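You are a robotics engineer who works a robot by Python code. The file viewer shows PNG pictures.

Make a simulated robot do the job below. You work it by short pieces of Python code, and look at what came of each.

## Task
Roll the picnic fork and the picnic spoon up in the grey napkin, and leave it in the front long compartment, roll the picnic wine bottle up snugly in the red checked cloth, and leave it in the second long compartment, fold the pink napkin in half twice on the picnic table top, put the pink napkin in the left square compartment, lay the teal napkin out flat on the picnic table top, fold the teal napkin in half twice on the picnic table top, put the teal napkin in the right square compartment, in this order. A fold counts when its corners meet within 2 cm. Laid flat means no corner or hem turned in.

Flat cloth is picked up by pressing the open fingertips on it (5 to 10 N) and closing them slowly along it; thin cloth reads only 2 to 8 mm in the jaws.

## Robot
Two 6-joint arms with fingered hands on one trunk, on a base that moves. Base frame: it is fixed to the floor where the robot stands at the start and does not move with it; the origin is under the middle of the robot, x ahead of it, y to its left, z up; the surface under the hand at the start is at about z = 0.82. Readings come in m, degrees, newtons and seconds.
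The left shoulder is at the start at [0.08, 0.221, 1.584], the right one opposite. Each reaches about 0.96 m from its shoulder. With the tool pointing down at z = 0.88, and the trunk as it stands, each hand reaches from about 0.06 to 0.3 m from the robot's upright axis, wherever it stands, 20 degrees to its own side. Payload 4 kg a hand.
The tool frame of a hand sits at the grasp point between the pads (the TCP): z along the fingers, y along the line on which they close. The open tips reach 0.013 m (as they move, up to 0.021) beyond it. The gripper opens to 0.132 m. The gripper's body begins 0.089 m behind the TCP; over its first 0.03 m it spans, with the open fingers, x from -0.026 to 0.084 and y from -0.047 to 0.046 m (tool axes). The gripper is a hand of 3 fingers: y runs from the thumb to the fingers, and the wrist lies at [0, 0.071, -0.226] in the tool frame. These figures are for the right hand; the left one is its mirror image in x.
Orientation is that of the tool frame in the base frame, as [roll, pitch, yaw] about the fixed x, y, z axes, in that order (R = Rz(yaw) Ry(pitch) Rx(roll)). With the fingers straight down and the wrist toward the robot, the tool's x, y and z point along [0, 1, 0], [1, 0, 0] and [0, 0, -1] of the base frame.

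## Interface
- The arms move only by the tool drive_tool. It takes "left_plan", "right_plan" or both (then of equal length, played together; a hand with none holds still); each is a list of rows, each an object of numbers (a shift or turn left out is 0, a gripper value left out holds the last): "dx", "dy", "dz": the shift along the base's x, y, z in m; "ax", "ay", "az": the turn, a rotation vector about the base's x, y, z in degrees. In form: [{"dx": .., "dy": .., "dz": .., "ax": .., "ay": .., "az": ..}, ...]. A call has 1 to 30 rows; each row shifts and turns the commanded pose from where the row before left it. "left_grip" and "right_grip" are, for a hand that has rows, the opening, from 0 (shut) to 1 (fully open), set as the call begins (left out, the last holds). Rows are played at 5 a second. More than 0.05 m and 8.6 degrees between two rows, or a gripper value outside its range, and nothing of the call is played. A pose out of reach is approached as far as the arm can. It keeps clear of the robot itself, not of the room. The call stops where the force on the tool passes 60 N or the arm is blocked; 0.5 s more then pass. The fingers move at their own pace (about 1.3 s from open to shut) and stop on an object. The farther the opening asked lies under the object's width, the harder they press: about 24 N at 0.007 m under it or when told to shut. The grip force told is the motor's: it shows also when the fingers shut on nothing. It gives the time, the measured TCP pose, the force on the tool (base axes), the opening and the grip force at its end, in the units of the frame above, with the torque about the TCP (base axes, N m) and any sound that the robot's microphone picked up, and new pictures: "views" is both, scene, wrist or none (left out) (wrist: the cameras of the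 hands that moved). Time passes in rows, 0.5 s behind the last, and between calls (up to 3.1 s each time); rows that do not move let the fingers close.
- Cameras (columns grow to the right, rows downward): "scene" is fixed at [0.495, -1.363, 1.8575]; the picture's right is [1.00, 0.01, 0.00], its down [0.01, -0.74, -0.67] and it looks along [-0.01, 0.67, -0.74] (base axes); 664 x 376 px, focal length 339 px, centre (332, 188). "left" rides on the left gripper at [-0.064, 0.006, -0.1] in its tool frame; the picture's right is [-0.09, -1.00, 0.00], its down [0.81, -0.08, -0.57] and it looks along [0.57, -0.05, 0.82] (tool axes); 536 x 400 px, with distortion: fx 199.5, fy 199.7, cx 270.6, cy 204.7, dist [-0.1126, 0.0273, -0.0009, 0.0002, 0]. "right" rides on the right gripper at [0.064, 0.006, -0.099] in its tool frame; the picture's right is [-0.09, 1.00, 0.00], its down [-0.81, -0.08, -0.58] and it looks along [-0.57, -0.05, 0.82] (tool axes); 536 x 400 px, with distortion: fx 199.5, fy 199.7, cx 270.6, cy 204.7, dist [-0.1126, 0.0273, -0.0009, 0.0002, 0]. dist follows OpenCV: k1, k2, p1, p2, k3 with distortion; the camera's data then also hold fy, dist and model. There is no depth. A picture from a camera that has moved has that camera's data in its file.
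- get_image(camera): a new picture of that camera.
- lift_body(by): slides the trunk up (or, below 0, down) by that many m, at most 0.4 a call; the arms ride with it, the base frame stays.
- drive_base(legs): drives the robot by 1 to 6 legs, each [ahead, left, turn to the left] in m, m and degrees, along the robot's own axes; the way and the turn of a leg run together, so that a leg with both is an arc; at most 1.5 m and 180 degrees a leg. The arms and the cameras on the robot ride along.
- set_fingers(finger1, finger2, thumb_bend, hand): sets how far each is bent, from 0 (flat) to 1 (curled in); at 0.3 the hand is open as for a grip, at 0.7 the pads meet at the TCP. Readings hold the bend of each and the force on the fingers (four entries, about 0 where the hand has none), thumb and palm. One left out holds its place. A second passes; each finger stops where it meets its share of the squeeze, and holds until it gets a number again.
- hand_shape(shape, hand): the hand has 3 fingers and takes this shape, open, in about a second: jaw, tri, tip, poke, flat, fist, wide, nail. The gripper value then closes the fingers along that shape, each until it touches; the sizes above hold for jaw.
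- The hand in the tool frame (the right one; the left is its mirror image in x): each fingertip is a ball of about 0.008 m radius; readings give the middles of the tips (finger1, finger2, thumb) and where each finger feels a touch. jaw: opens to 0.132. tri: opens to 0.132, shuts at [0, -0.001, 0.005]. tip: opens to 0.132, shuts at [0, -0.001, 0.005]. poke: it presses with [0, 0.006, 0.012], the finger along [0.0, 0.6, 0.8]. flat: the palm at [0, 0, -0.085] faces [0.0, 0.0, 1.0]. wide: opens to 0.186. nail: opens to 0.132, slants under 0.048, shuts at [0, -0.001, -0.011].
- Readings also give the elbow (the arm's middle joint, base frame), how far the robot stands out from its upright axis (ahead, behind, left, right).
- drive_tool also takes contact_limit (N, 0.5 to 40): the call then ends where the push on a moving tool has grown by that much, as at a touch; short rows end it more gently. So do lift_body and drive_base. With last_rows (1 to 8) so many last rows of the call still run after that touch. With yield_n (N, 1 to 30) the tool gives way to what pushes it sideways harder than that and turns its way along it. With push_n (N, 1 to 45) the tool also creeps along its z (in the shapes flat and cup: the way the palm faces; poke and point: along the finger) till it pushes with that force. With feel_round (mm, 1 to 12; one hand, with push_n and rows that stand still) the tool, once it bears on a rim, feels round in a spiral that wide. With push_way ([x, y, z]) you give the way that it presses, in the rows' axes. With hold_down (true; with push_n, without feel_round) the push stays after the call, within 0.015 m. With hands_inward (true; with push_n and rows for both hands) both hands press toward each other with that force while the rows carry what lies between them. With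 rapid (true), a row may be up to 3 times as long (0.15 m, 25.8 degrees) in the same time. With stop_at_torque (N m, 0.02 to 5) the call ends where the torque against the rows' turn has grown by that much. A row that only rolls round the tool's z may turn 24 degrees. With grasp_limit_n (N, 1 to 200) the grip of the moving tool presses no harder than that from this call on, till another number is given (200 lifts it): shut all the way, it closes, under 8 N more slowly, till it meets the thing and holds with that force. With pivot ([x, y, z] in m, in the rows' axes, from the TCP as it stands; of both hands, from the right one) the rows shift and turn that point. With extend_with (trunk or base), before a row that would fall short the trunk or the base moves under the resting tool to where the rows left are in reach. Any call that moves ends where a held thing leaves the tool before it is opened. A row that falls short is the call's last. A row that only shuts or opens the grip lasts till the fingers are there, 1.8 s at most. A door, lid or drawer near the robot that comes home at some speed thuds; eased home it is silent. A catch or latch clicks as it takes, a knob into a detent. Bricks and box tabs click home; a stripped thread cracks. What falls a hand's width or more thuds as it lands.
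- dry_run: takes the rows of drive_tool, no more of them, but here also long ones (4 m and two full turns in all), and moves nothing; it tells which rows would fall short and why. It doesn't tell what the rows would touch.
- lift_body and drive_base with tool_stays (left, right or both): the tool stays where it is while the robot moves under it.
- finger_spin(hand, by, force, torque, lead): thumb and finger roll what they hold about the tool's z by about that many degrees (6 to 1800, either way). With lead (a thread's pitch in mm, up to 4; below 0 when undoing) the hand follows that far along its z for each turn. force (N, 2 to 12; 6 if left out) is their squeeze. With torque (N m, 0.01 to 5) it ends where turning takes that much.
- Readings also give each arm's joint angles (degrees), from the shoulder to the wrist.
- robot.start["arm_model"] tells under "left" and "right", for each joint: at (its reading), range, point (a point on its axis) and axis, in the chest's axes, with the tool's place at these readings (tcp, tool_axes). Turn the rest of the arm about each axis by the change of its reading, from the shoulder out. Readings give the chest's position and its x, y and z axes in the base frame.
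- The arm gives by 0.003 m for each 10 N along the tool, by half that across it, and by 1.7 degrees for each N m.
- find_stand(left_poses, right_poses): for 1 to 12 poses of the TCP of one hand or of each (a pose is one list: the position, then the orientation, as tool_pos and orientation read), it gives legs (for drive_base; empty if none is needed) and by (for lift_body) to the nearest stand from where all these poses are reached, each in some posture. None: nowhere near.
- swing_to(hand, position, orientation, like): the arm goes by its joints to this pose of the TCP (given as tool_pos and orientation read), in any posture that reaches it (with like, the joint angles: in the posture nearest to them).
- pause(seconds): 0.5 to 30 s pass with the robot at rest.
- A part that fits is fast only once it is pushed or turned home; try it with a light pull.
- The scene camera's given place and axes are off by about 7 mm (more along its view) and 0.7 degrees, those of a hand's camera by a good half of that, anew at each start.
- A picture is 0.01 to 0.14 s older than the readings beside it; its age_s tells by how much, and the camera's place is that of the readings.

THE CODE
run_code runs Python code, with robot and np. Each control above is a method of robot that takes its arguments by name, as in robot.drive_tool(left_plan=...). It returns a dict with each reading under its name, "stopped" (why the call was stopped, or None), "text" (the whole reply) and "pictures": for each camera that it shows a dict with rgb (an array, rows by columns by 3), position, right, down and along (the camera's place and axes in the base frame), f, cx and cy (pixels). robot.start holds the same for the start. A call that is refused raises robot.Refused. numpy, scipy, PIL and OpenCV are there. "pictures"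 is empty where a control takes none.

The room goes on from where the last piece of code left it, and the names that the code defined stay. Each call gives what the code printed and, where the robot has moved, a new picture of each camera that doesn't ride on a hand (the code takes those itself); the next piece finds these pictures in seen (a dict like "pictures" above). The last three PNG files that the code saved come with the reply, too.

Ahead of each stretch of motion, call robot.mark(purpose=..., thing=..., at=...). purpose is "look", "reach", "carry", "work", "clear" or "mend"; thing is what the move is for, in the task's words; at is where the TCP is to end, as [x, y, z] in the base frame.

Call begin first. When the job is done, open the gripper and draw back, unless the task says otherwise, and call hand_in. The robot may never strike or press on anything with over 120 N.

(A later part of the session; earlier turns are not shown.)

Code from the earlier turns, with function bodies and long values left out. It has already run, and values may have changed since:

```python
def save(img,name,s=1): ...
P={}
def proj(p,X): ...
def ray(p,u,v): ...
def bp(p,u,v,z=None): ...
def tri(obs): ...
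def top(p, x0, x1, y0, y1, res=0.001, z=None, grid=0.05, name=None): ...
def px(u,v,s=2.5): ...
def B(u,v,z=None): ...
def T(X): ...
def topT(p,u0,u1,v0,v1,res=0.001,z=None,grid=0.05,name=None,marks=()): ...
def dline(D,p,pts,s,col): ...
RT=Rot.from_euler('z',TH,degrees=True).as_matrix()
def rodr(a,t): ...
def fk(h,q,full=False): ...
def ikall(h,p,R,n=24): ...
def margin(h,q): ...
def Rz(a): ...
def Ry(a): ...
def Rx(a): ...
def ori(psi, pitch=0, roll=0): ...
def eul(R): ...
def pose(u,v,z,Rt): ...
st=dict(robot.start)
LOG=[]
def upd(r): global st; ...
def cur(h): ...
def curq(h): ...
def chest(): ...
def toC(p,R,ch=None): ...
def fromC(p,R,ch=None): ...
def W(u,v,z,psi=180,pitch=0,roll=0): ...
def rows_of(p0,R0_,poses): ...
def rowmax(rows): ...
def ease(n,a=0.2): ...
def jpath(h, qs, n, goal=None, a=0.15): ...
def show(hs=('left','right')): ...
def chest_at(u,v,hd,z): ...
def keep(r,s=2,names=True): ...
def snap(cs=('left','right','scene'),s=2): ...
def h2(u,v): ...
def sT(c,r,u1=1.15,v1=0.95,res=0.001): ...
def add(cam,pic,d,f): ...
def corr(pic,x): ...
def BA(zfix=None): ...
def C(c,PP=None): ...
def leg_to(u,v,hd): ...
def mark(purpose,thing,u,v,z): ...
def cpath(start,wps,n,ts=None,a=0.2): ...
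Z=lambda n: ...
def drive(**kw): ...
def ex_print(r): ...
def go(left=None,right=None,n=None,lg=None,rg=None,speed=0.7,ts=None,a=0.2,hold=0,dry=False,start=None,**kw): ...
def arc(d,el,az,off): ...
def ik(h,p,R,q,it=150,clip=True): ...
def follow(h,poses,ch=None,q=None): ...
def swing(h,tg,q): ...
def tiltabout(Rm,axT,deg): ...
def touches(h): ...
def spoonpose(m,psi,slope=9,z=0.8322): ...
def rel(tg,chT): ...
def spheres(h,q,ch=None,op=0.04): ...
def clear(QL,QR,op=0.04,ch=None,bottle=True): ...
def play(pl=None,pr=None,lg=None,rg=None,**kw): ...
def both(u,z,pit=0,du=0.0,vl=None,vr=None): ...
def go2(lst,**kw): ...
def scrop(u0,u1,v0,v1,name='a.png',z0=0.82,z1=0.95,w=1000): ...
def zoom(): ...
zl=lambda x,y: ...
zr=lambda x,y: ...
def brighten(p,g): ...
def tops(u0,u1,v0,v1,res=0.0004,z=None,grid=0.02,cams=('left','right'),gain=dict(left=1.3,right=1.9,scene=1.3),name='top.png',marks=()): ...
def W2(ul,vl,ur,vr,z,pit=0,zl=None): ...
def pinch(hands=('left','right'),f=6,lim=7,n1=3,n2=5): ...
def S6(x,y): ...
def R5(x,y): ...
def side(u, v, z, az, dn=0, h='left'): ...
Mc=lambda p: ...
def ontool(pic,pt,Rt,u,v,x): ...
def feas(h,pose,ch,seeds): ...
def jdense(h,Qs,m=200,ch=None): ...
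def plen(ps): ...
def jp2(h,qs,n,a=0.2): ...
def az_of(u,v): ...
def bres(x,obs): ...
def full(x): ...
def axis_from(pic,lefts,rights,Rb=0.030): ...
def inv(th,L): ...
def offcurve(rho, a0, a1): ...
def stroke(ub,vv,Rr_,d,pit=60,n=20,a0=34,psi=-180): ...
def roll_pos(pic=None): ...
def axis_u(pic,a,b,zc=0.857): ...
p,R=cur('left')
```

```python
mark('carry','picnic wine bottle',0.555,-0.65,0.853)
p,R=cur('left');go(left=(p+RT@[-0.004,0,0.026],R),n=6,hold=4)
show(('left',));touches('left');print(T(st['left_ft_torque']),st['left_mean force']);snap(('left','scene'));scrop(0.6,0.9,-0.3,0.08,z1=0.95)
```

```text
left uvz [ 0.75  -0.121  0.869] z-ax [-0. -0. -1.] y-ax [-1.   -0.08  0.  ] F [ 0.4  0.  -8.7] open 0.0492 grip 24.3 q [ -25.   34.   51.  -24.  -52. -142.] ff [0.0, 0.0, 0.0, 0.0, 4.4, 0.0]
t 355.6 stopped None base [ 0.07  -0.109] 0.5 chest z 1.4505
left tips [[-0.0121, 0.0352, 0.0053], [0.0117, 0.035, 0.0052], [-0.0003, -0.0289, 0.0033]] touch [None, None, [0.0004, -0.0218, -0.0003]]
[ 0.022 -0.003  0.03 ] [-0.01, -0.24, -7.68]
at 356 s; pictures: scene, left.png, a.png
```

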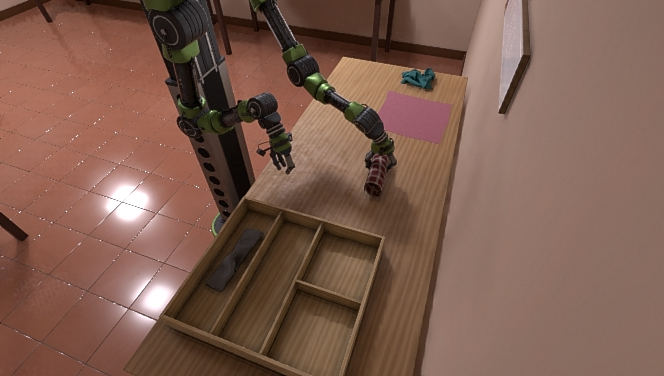

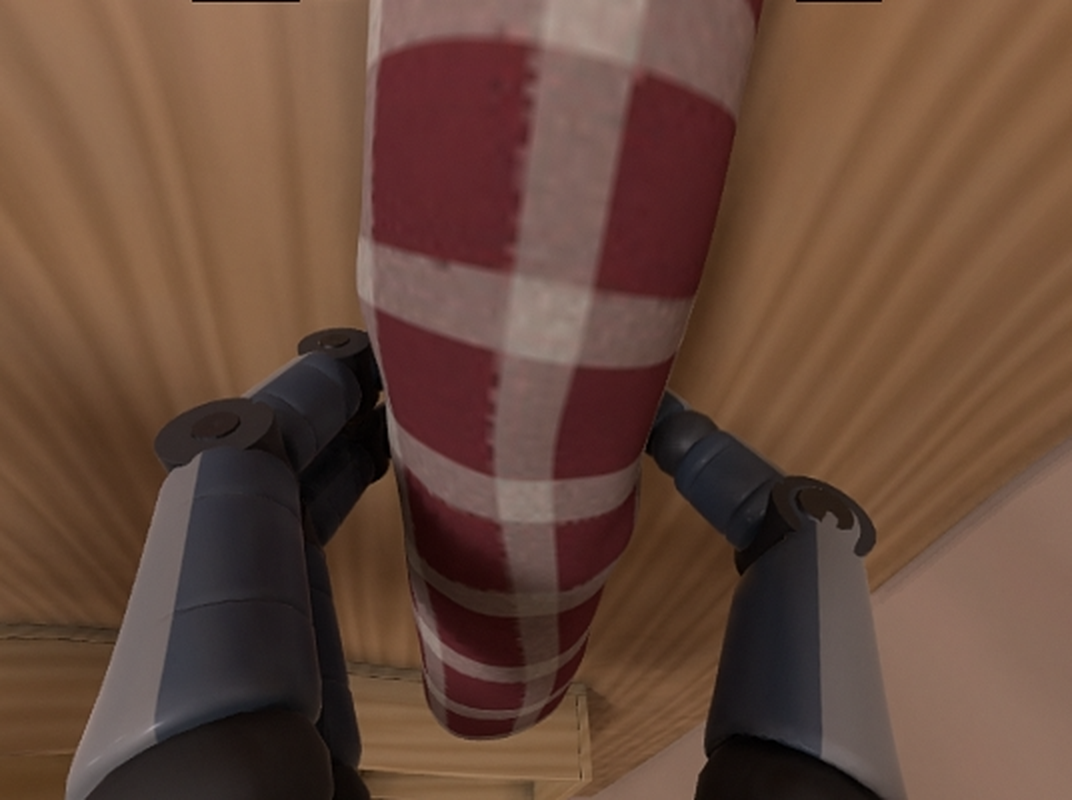

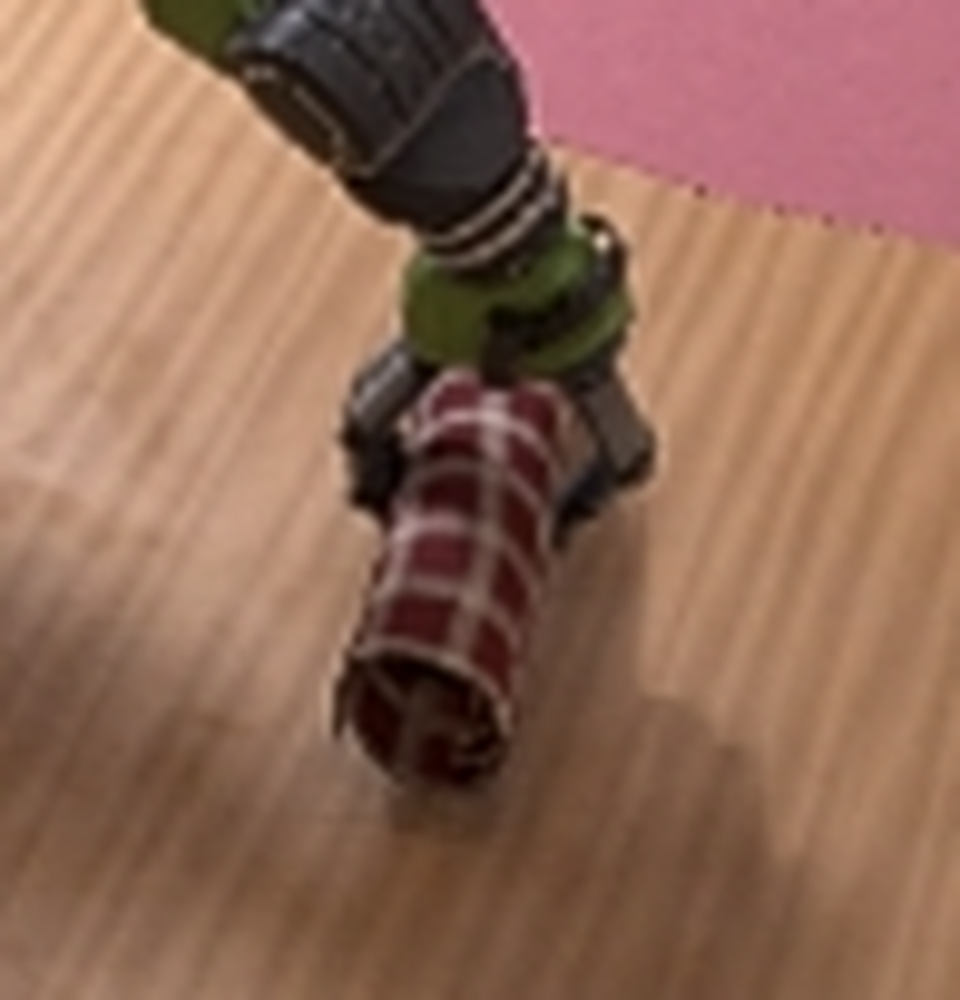

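```python
go(left=[W(0.71,-0.135,0.925,-176.5),W(0.556,-0.205,0.962,-180)],right=[W(0.43,-0.39,1.01,150),W(0.40,-0.43,1.02,143)],n=18,a=0.3,hold=2)
show();print(T(st['left_ft_torque']),st['left_mean force']);snap();scrop(0.4,0.75,-0.4,0.0,z1=1.0)
```

```text
right n 18 ik err 0.0001 margin 1.0 maxdq 1.2 end [  18.  -22.  146.  -12.  -85. -164.]
left uvz [ 0.553 -0.205  0.96 ] z-ax [-0. -0. -1.] y-ax [-1.   -0.01  0.  ] F [-0.5 -1.6 -7. ] open 0.0487 grip 24.2 q [ -44.   14.   97.  -27.  -82. -139.] ff [0.1, 0.0, 0.0, 0.2, 4.3, 0.0]
right uvz [ 0.401 -0.43   1.021] z-ax [-0. -0. -1.] y-ax [-0.8  0.6  0. ] F [-0.1 -0.  -0.3] open 0.0178 grip 0.1 q [  18.  -22.  146.  -12.  -86. -164.] ff [0.0, 0.1, 0.1, 0.1, 0.1, 0.1]
t 362.5 stopped None base [ 0.07  -0.109] 0.5 chest z 1.4501
[-0.028 -0.01  -0.01 ] [0.08, 0.22, -7.43]
at 364 s; pictures: scene, left.png, right.png, a.png
```

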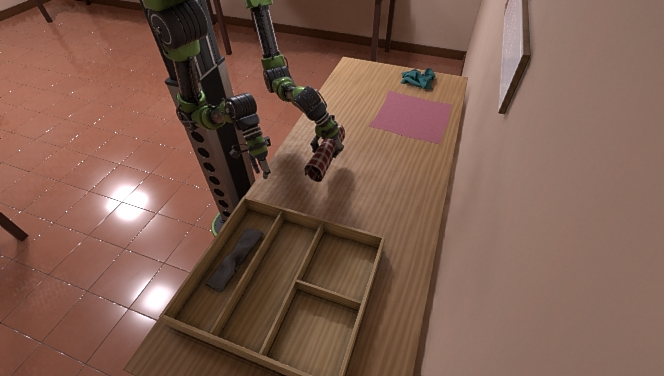

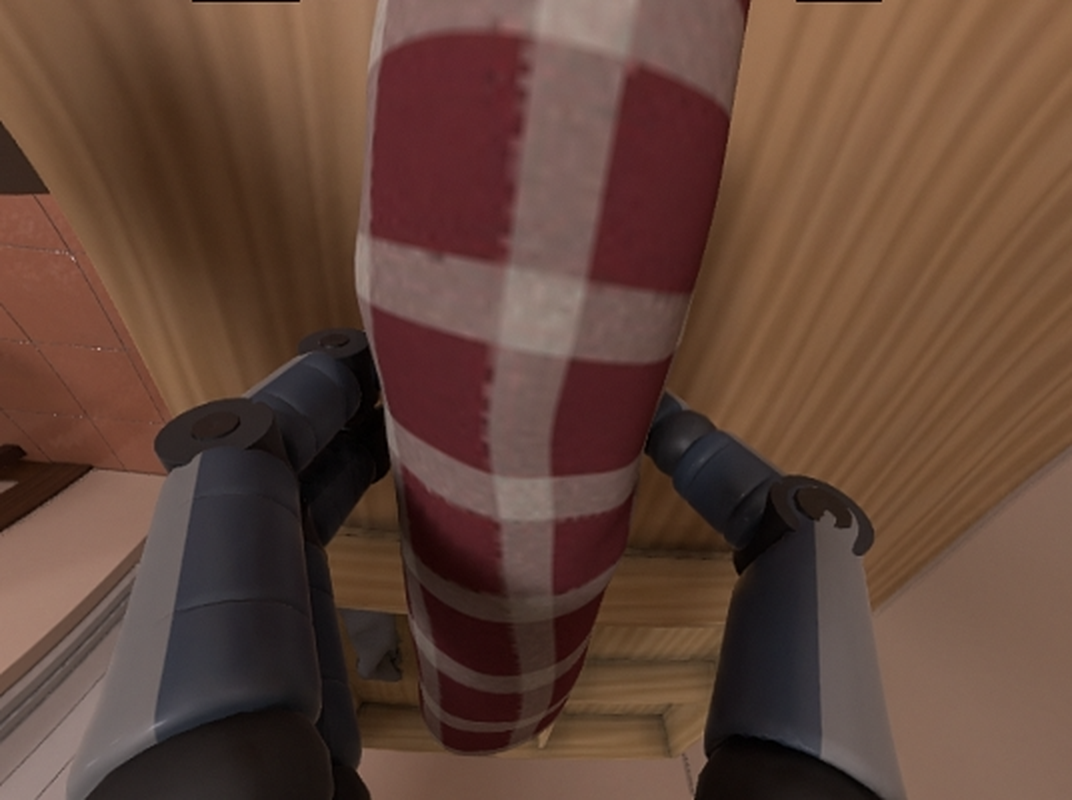

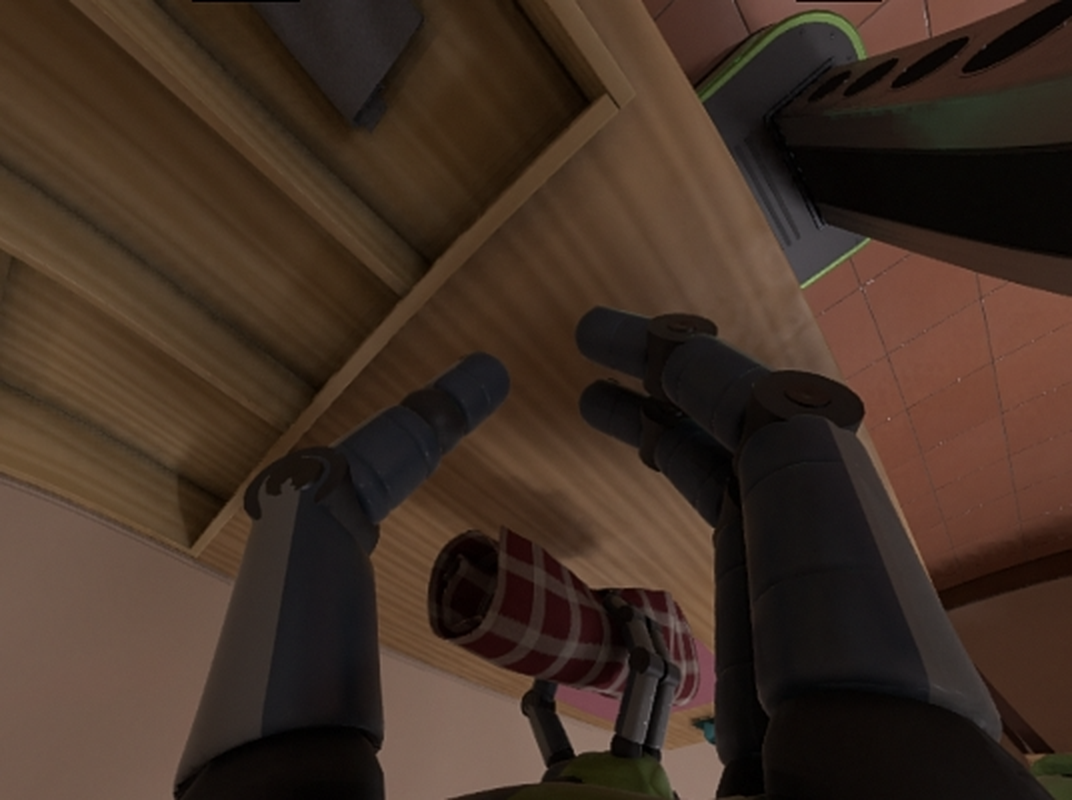

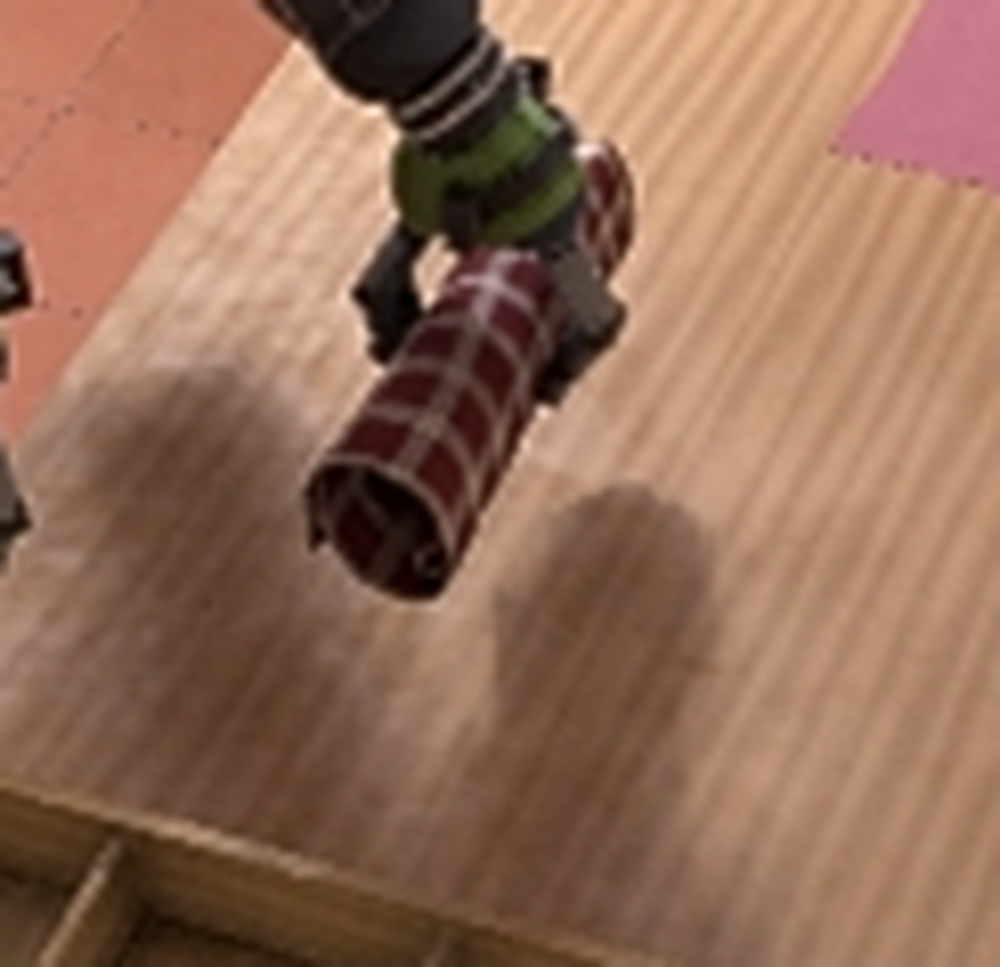

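```python
r=upd(robot.drive_base(legs=[leg_to(0.07,-0.588,0.3)]));ex_print(r);show(('left',));touches('left');print(T(st['left_ft_torque']))
snap();scrop(0.35,0.75,-0.92,-0.45,z1=1.0)
```

```text
left uvz [ 0.553 -0.687  0.961] z-ax [-0.  0. -1.] y-ax [-1. -0.  0.] F [ 1.2 -0.7 -7.9] open 0.0479 grip 24.2 q [ -44.   14.   97.  -27.  -82. -139.] ff [0.0, 0.0, 0.0, 0.0, 3.8, 0.0]
t 367.4 stopped None base [ 0.071 -0.586] 0.4 chest z 1.4508
left tips [[-0.0121, 0.0352, 0.0053], [0.0128, 0.0339, 0.0043], [0.0004, -0.0276, 0.003]] touch [None, None, [-0.0003, -0.0223, -0.0012]]
[-0.003 -0.022 -0.02 ]
at 367 s; pictures: scene, left.png, right.png, a.png
```

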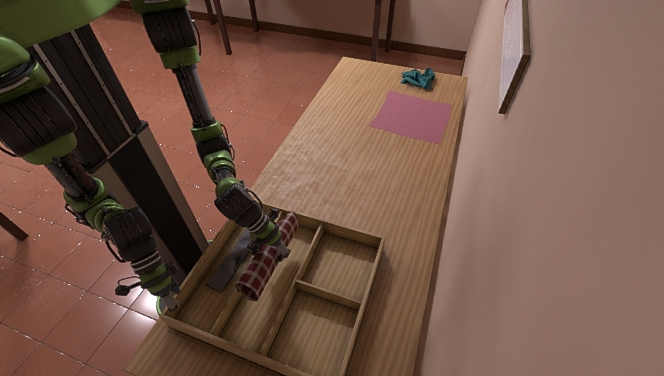

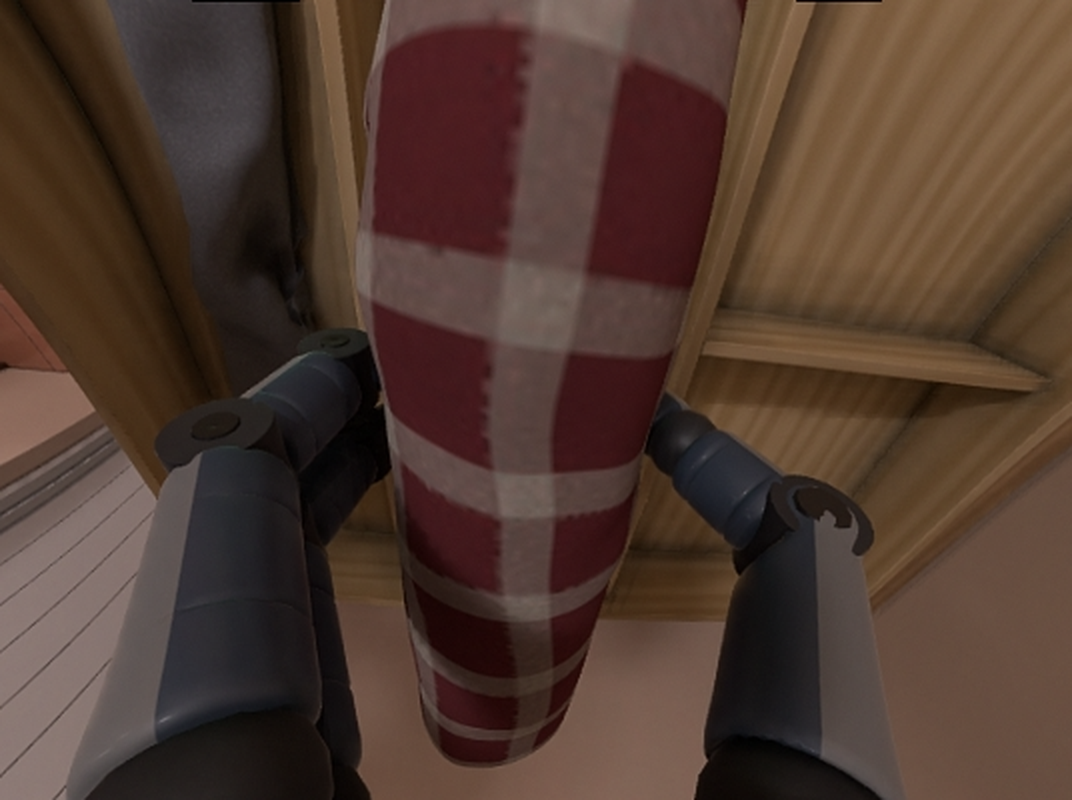

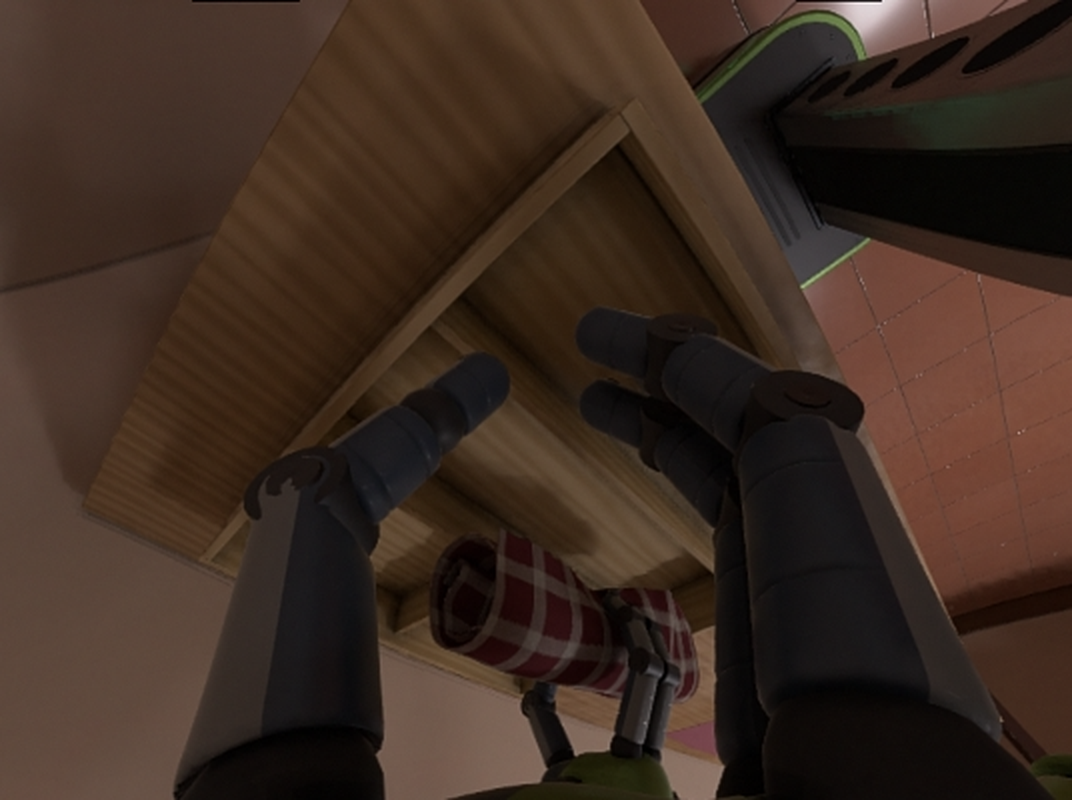

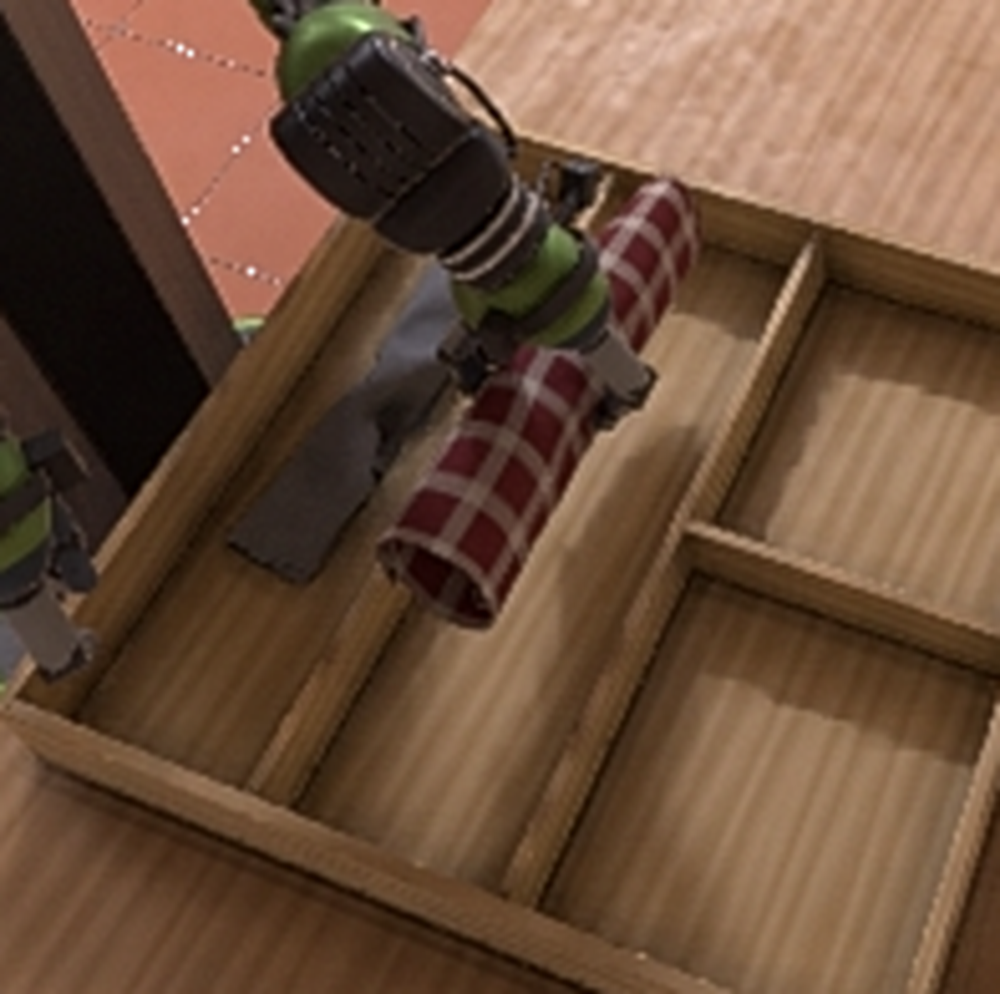

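```python
go(left=W(0.558,-0.69,0.874,-180),n=10,a=0.3)
r=go(left=W(0.553,-0.69,0.845,-180),n=10,a=0.1,contact_limit=6)
show(('left',));print(T(st['left_ft_torque']));snap(('left','scene'));scrop(0.35,0.75,-0.92,-0.45,z1=0.95)
```

```text
left uvz [ 0.553 -0.689  0.845] z-ax [ 0.01 -0.   -1.  ] y-ax [-1.   -0.   -0.01] F [ 0.4  0.  -3.1] open 0.0475 grip 24.2 q [ -45.   13.   80.  -30.  -65. -129.] ff [0.0, 0.1, 0.0, 0.0, 3.7, 0.0]
t 372.3 stopped None base [ 0.071 -0.586] 0.5 chest z 1.4501
[ 0.073  0.004 -0.01 ]
at 372 s; pictures: scene, left.png, a.png
```

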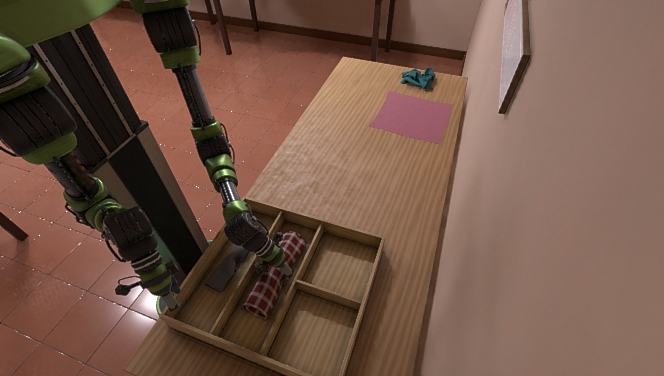

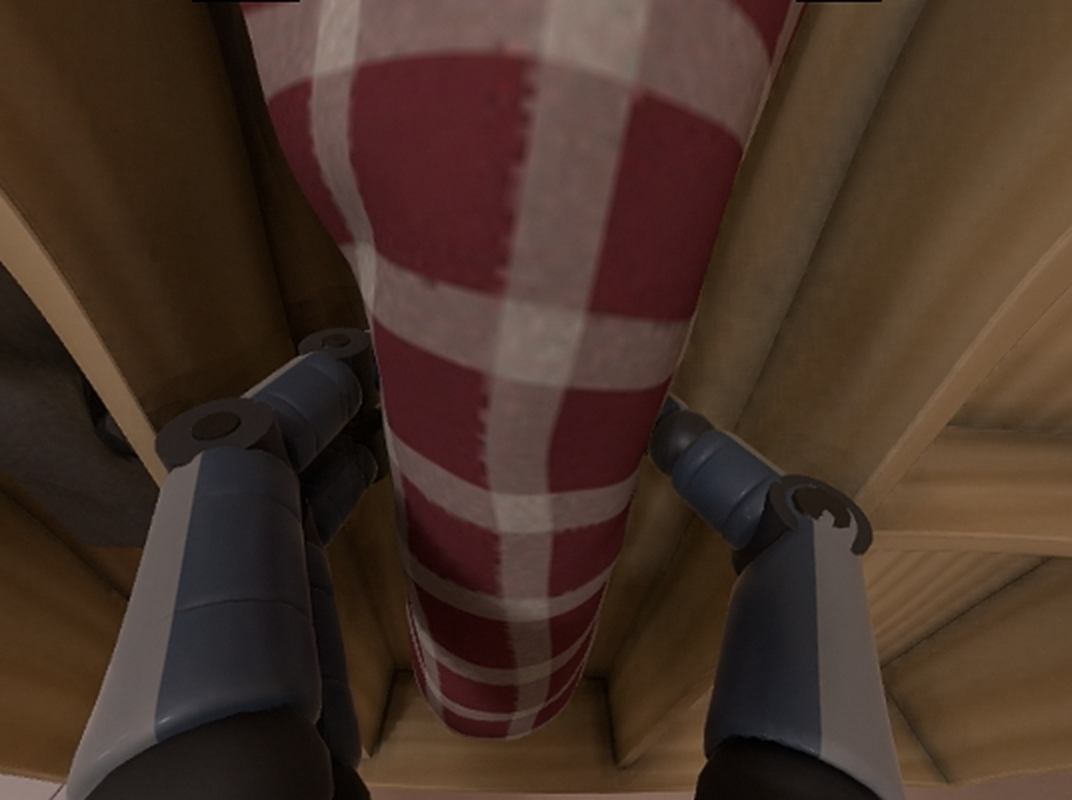

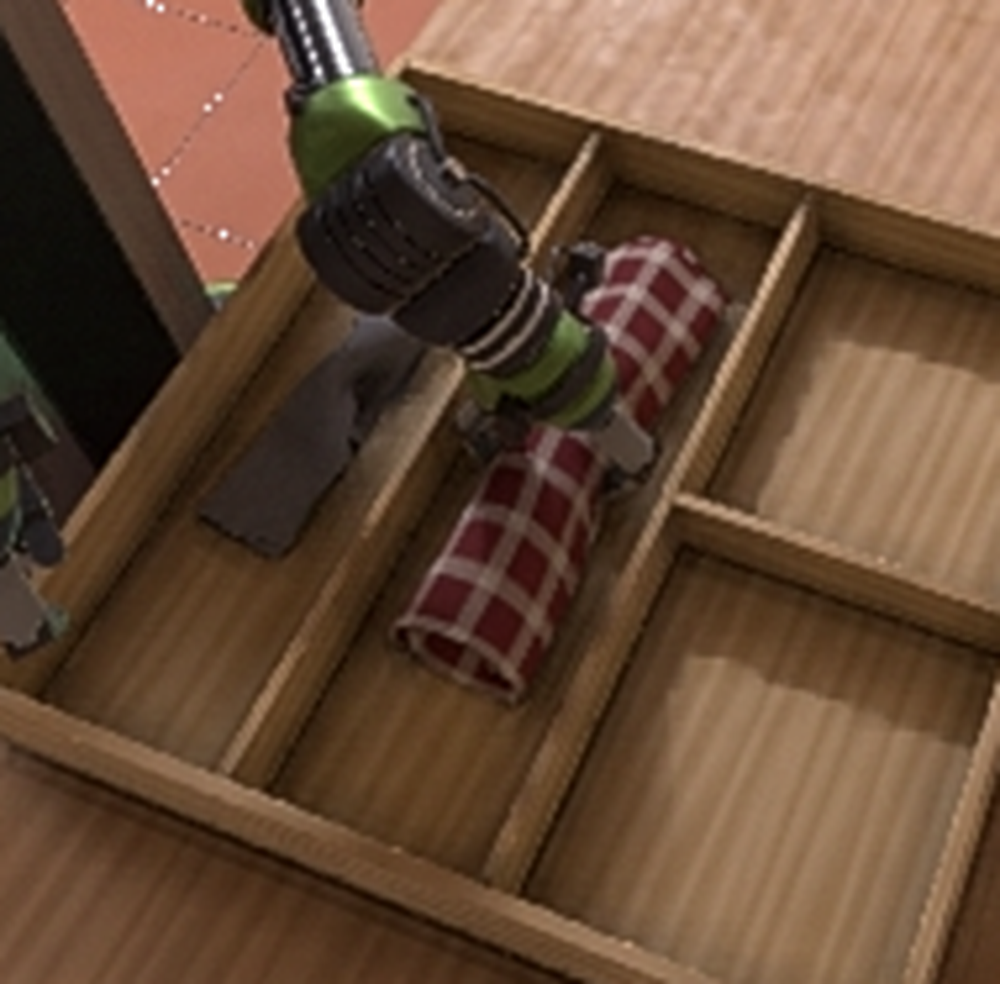

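```python
mark('clear','picnic wine bottle',0.553,-0.689,0.96)
drive(left_plan=Z(3),left_grip=0.58)
show(('left',))
go(left=[W(0.553,-0.689,0.89,-180),W(0.553,-0.685,0.965,-180)],n=9)
show(('left',));snap();scrop(0.35,0.75,-0.92,-0.45,z1=0.95)
```

```text
left uvz [ 0.553 -0.689  0.845] z-ax [ 0.01 -0.   -1.  ] y-ax [-1.   -0.   -0.01] F [0.1 0.4 1. ] open 0.0776 grip 0.1 q [ -45.   13.   80.  -30.  -65. -129.] ff [0.0, 0.1, 0.0, 0.1, 0.0, 0.0]
t 374.5 stopped None base [ 0.071 -0.586] 0.4 chest z 1.4498
left uvz [ 0.553 -0.685  0.965] z-ax [ 0.    0.01 -1.  ] y-ax [-1. -0. -0.] F [-0.2  0.3  0.3] open 0.0773 grip 0.0 q [ -44.   14.   98.  -27.  -82. -139.] ff [0.0, 0.1, 0.0, 0.0, 0.0, 0.1]
t 376.9 stopped None base [ 0.071 -0.586] 0.4 chest z 1.4498
at 377 s; pictures: scene, left.png, right.png, a.png
```

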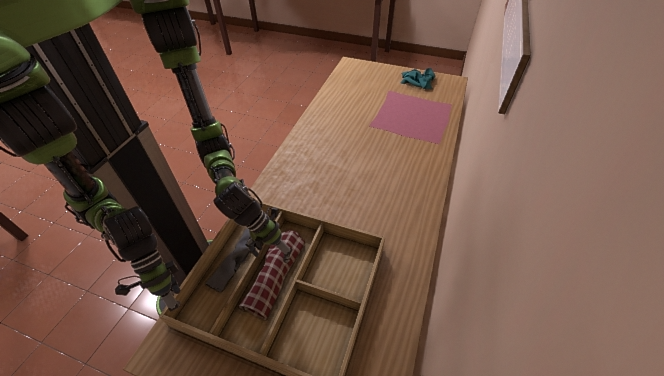

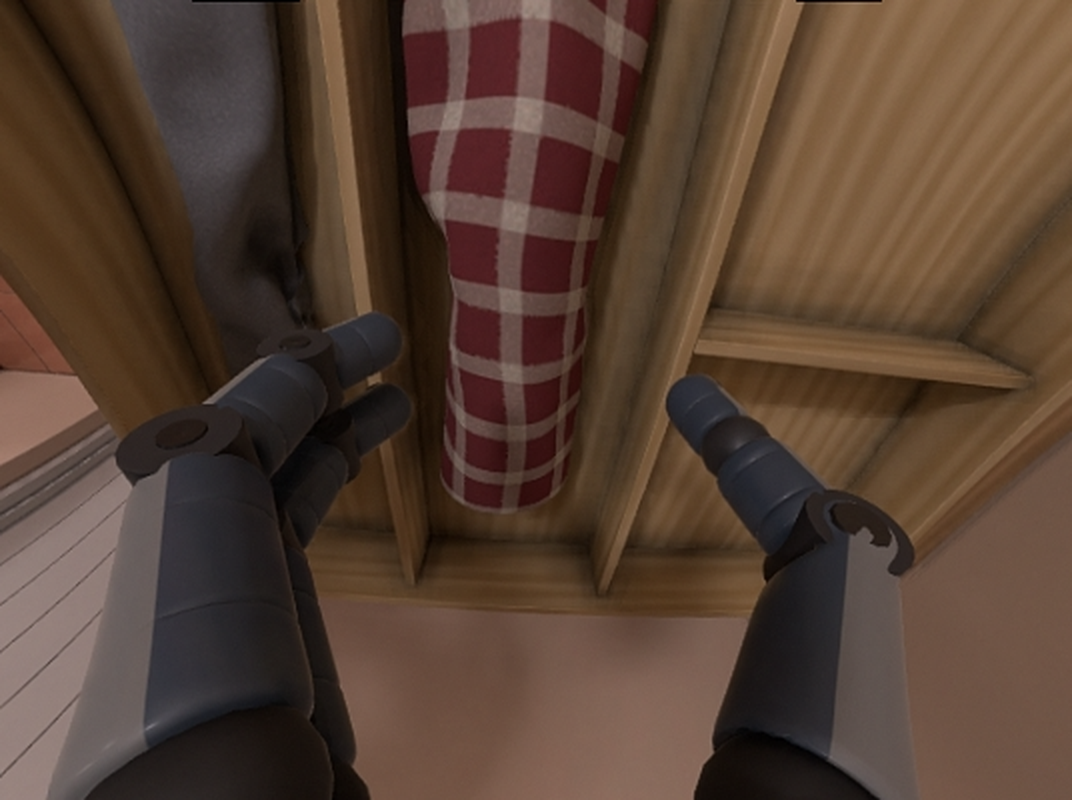

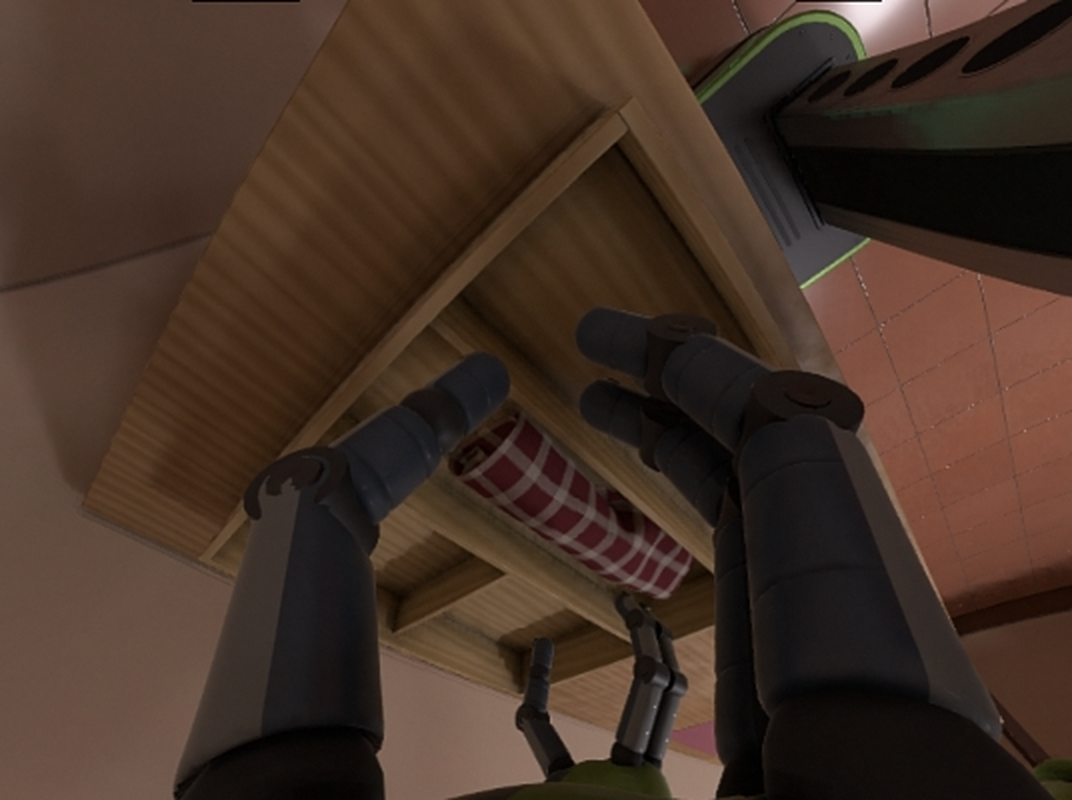

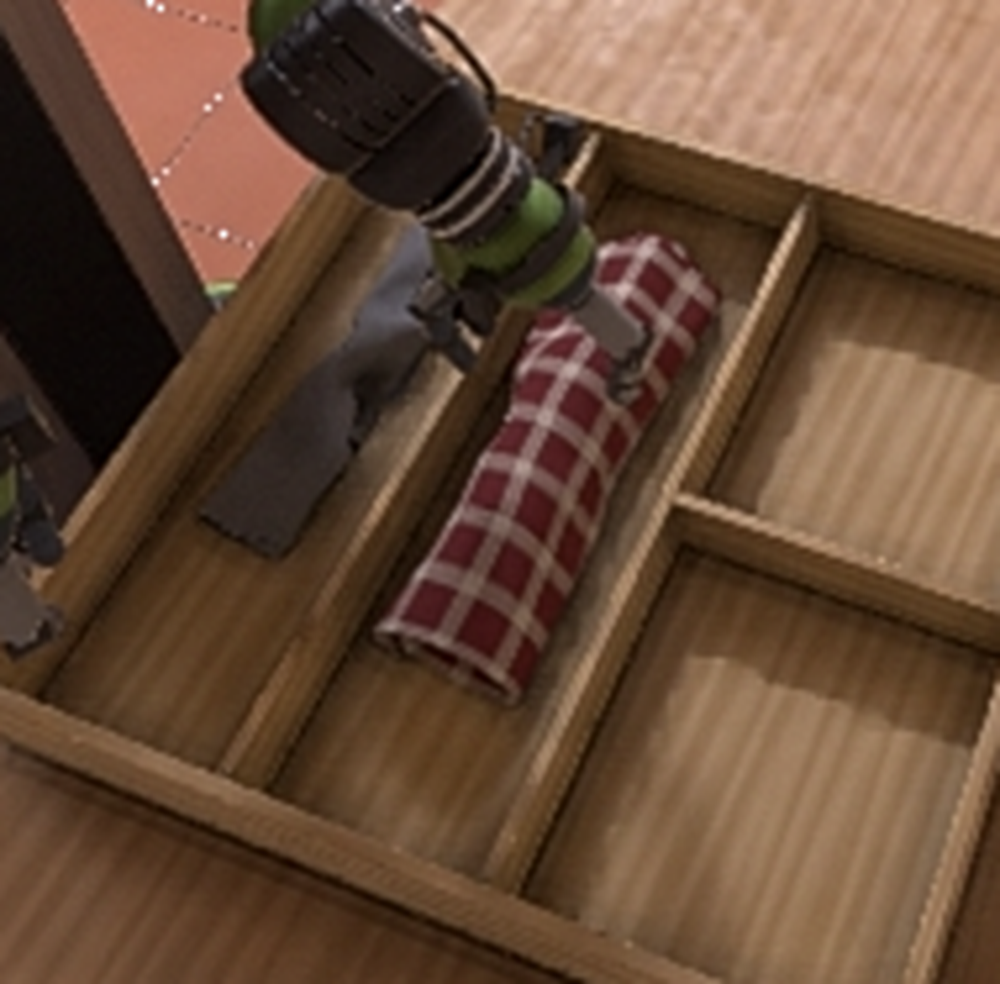

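```python
tops(0.47,0.64,-0.88,-0.48,res=0.0004,z=0.858,cams=('left','scene','right'),gain=dict(left=1.8,right=2.6,scene=1.4))
save(np.clip(P['right']['rgb'][195:315,210:370]*3.0,0,255).astype(np.uint8),'a.png',6)
```

```text
at 377 s; pictures: top.png, a.png
```

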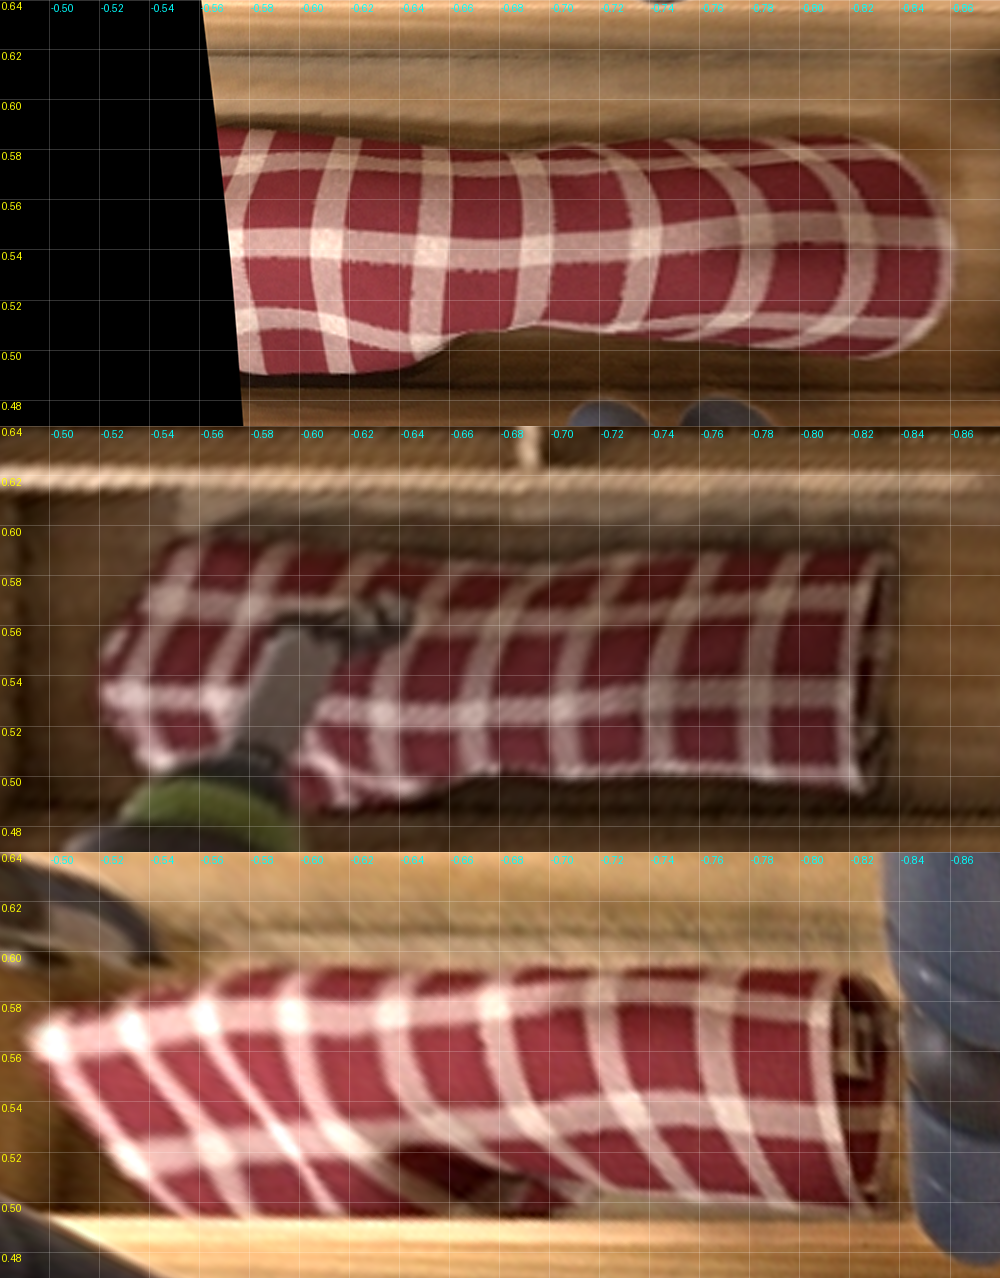

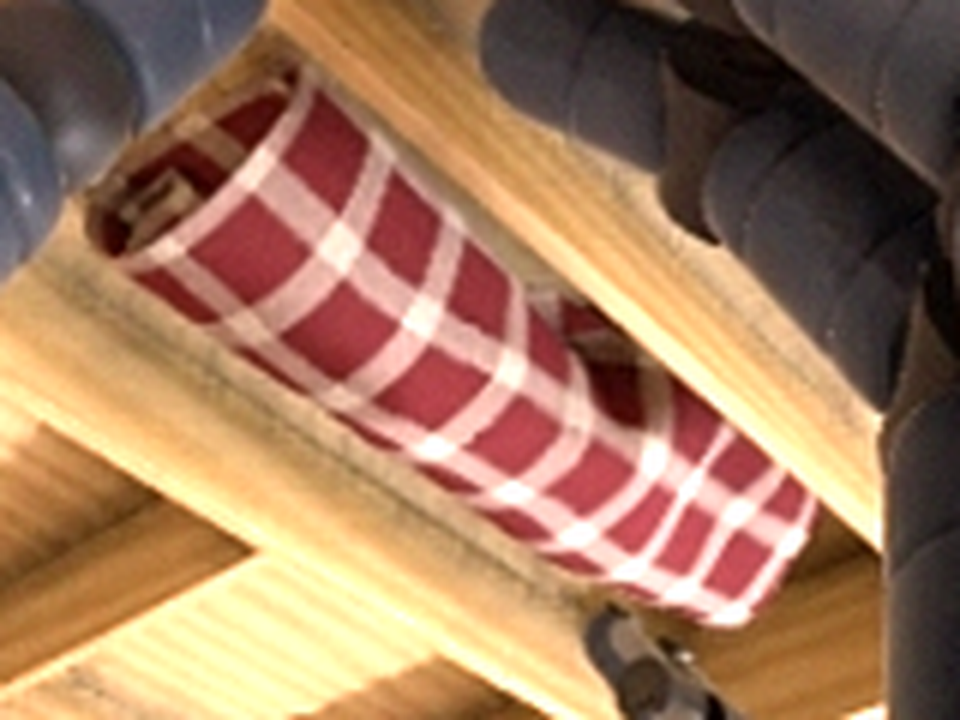

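```python
import itertools,time
def sol(h,pose,ch):
    out=[]
    for s in([-20,15,80,-20,-70,-140],[-20,15,80,20,-90,-50],[-20,15,80,0,-100,40],[-20,15,80,-40,-80,130]):
        q,e=ik(h,*toC(*pose,ch),s,it=60)
        if e<1e-3 and q[4]<0 and q[2]>24 and margin(h,q)>3:return q
    return None
def hh(ql,qr,ch,op=0.02):
    a,ra=spheres('left',ql,ch,op);b,rb=spheres('right',qr,ch,op)
    return (np.linalg.norm(a[:,None]-b[None],axis=2)-ra[:,None]-rb[None]).min()
t0=time.time();res=[]
near=(0.688,0.354);far=(0.91,0.344)
for hd,dv,cz in itertools.product((-25,0,25),(-0.2,-0.1,0,0.1,0.2),(1.38,1.46)):
    ch=chest_at(0.25 if hd==0 else 0.22,0.349+dv,hd,cz)
    S_={}
    for h in('left','right'):
        for nm,pt in(('n',near),('f',far)):
            for ps in(90,-90):
                q=[sol(h,W(*pt,z,ps-2.5),ch) for z in(0.835,1.01)]
                if all(x is not None for x in q):S_[h,nm,ps]=q
    for (a,b) in(('n','f'),('f','n')):
        for p1,p2 in itertools.product((90,-90),repeat=2):
            if ('left',a,p1) in S_ and ('right',b,p2) in S_:
                c=min(hh(x,y,ch) for x,y in zip(S_['left',a,p1],S_['right',b,p2]))
                if c>0.0:res.append((hd,dv,cz,'L'+a,p1,p2,round(c,3),S_['left',a,p1][0].round().tolist(),S_['right',b,p2][0].round().tolist()))
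print(time.time()-t0)
for r_ in res:print(r_)
```

```text
91.91710495948792
(-25, 0.1, 1.38, 'Lf', 90, -90, np.float64(0.03), [4.0, 30.0, 64.0, 38.0, -81.0, 107.0], [-33.0, 17.0, 84.0, 39.0, -92.0, 105.0])
(-25, 0.1, 1.46, 'Lf', 90, -90, np.float64(0.036), [4.0, 33.0, 45.0, 41.0, -69.0, 97.0], [-33.0, 18.0, 70.0, 40.0, -81.0, 96.0])
(0, 0, 1.38, 'Lf', 90, -90, np.float64(0.01), [-15.0, 38.0, 49.0, 40.0, -80.0, 98.0], [-24.0, 1.0, 104.0, 35.0, -86.0, 120.0])
(0, 0, 1.46, 'Ln', 90, -90, np.float64(0.034), [-22.0, 1.0, 91.0, 38.0, -79.0, 107.0], [-14.0, 44.0, 25.0, 43.0, -64.0, 89.0])
(25, -0.1, 1.46, 'Ln', 90, -90, np.float64(0.05), [-32.0, 19.0, 68.0, 40.0, -85.0, 91.0], [5.0, 31.0, 49.0, 40.0, -68.0, 101.0])
(25, 0, 1.38, 'Ln', 90, -90, np.float64(0.009), [-43.0, 22.0, 77.0, 38.0, -87.0, 108.0], [15.0, 23.0, 74.0, 39.0, -88.0, 104.0])
(25, 0, 1.46, 'Ln', 90, -90, np.float64(0.01), [-43.0, 23.0, 62.0, 40.0, -76.0, 99.0], [15.0, 25.0, 58.0, 40.0, -77.0, 95.0])
at 377 s; pictures: none, as the robot has not moved
```

```python
def WP(u,v,z,phi,psi=180,pitch=0,roll=0):
    return B(u,v,z),RT@Rz(phi)@ori(psi,pitch,roll)
def pair(cu,cv,z,phi,half,pitch=0,toe=0,roll=0):
    s=np.array([-np.sin(np.radians(phi)),np.cos(np.radians(phi))])*half
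    return WP(cu+s[0],cv+s[1],z,phi,-180+toe,pitch,-roll),WP(cu-s[0],cv-s[1],z,phi,180-toe,pitch,roll)
def evalk(ch,keys,verbose=True):
    q={'left':np.array([-20,15,80,-20,-70,-140.]),'right':np.array([-20,15,80,-20,-70,-140.])};ok=True
    for k in keys:
        s=''
        for h,p in zip(('left','right'),k):
            q[h],e=ik(h,*toC(*p,ch),q[h],it=80);s+=' %s%s'%(q[h].round().astype(int).tolist(),'' if e<1e-3 else ' X%.3f'%e);ok&=e<1e-3
        if verbose:print('   ',s,'hh %.3f'%hh(q['left'],q['right'],ch))
    return ok
def dirv(phi):return np.array([np.cos(np.radians(phi)),np.sin(np.radians(phi))])
for b1,cz,phi,c1 in[((0.14,0.36,-2.7),1.44,-30,(0.55,0.25)),((0.14,0.36,-12),1.44,-35,(0.56,0.22)),((0.16,0.42,-15),1.45,-40,(0.57,0.22))]:
    ch=chest_at(*b1,cz);c1=np.array(c1);top=c1+0.19*dirv(phi)
    print(b1,cz,phi,'rect centre',(c1+0.085*dirv(phi)).round(3))
    evalk(ch,[pair(0.799,0.349,0.835,-2.7,0.12),pair(0.79,0.33,0.95,-6,0.12,5),pair(*top,1.02,phi,0.12,15),pair(*((top+c1)/2),0.93,phi,0.12,25),pair(*c1,0.85,phi,0.12,35)])
```

```text
(0.14, 0.36, -2.7) 1.44 -30 rect centre [0.624 0.208]
     [-9, 21, 67, -8, -49, -168] [-13, 23, 65, -11, -49, -162] hh 0.124
     [-11, 19, 89, -6, -63, -172] [-13, 17, 91, -12, -65, -163] hh 0.124
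     [-28, 22, 93, -1, -60, -172] X0.040 [1, -2, 125, -22, -72, -157] hh 0.123
     [-28, -1, 103, -2, -38, -172] X0.034 [-13, -24, 124, -48, -53, -127] hh 0.122
     [-28, -18, 101, -7, -8, -172] X0.001 [-44, -33, 110, -78, -69, -82] hh 0.124
(0.14, 0.36, -12) 1.44 -35 rect centre [0.63  0.171]
     [1, 15, 76, -6, -52, -170] [-23, 31, 53, -12, -45, -161] hh 0.124
     [-1, 14, 97, -5, -66, -172] X0.005 [-22, 23, 82, -13, -63, -162] hh 0.124
     [-22, 22, 93, 1, -60, -172] X0.049 [-5, 4, 118, -24, -72, -155] hh 0.123
     [-22, -1, 104, 1, -38, -172] X0.049 [-19, -17, 119, -47, -55, -127] hh 0.121
     [-22, -19, 102, -3, -8, -172] X0.028 [-44, -27, 107, -78, -65, -86] hh 0.117
(0.16, 0.42, -15) 1.45 -40 rect centre [0.635 0.165]
     [-3, 12, 78, -12, -53, -161] [-20, 28, 56, -7, -44, -169] hh 0.124
     [-5, 11, 98, -11, -66, -165] [-19, 21, 85, -8, -61, -169] hh 0.124
     [-26, 25, 86, -1, -57, -172] X0.039 [0, 3, 117, -21, -70, -158] hh 0.123
     [-26, 3, 98, -2, -36, -172] X0.033 [-11, -18, 118, -45, -50, -130] hh 0.122
     [-26, -15, 97, -8, -7, -171] [-35, -29, 107, -80, -58, -85] hh 0.124
at 377 s; pictures: none, as the robot has not moved
```

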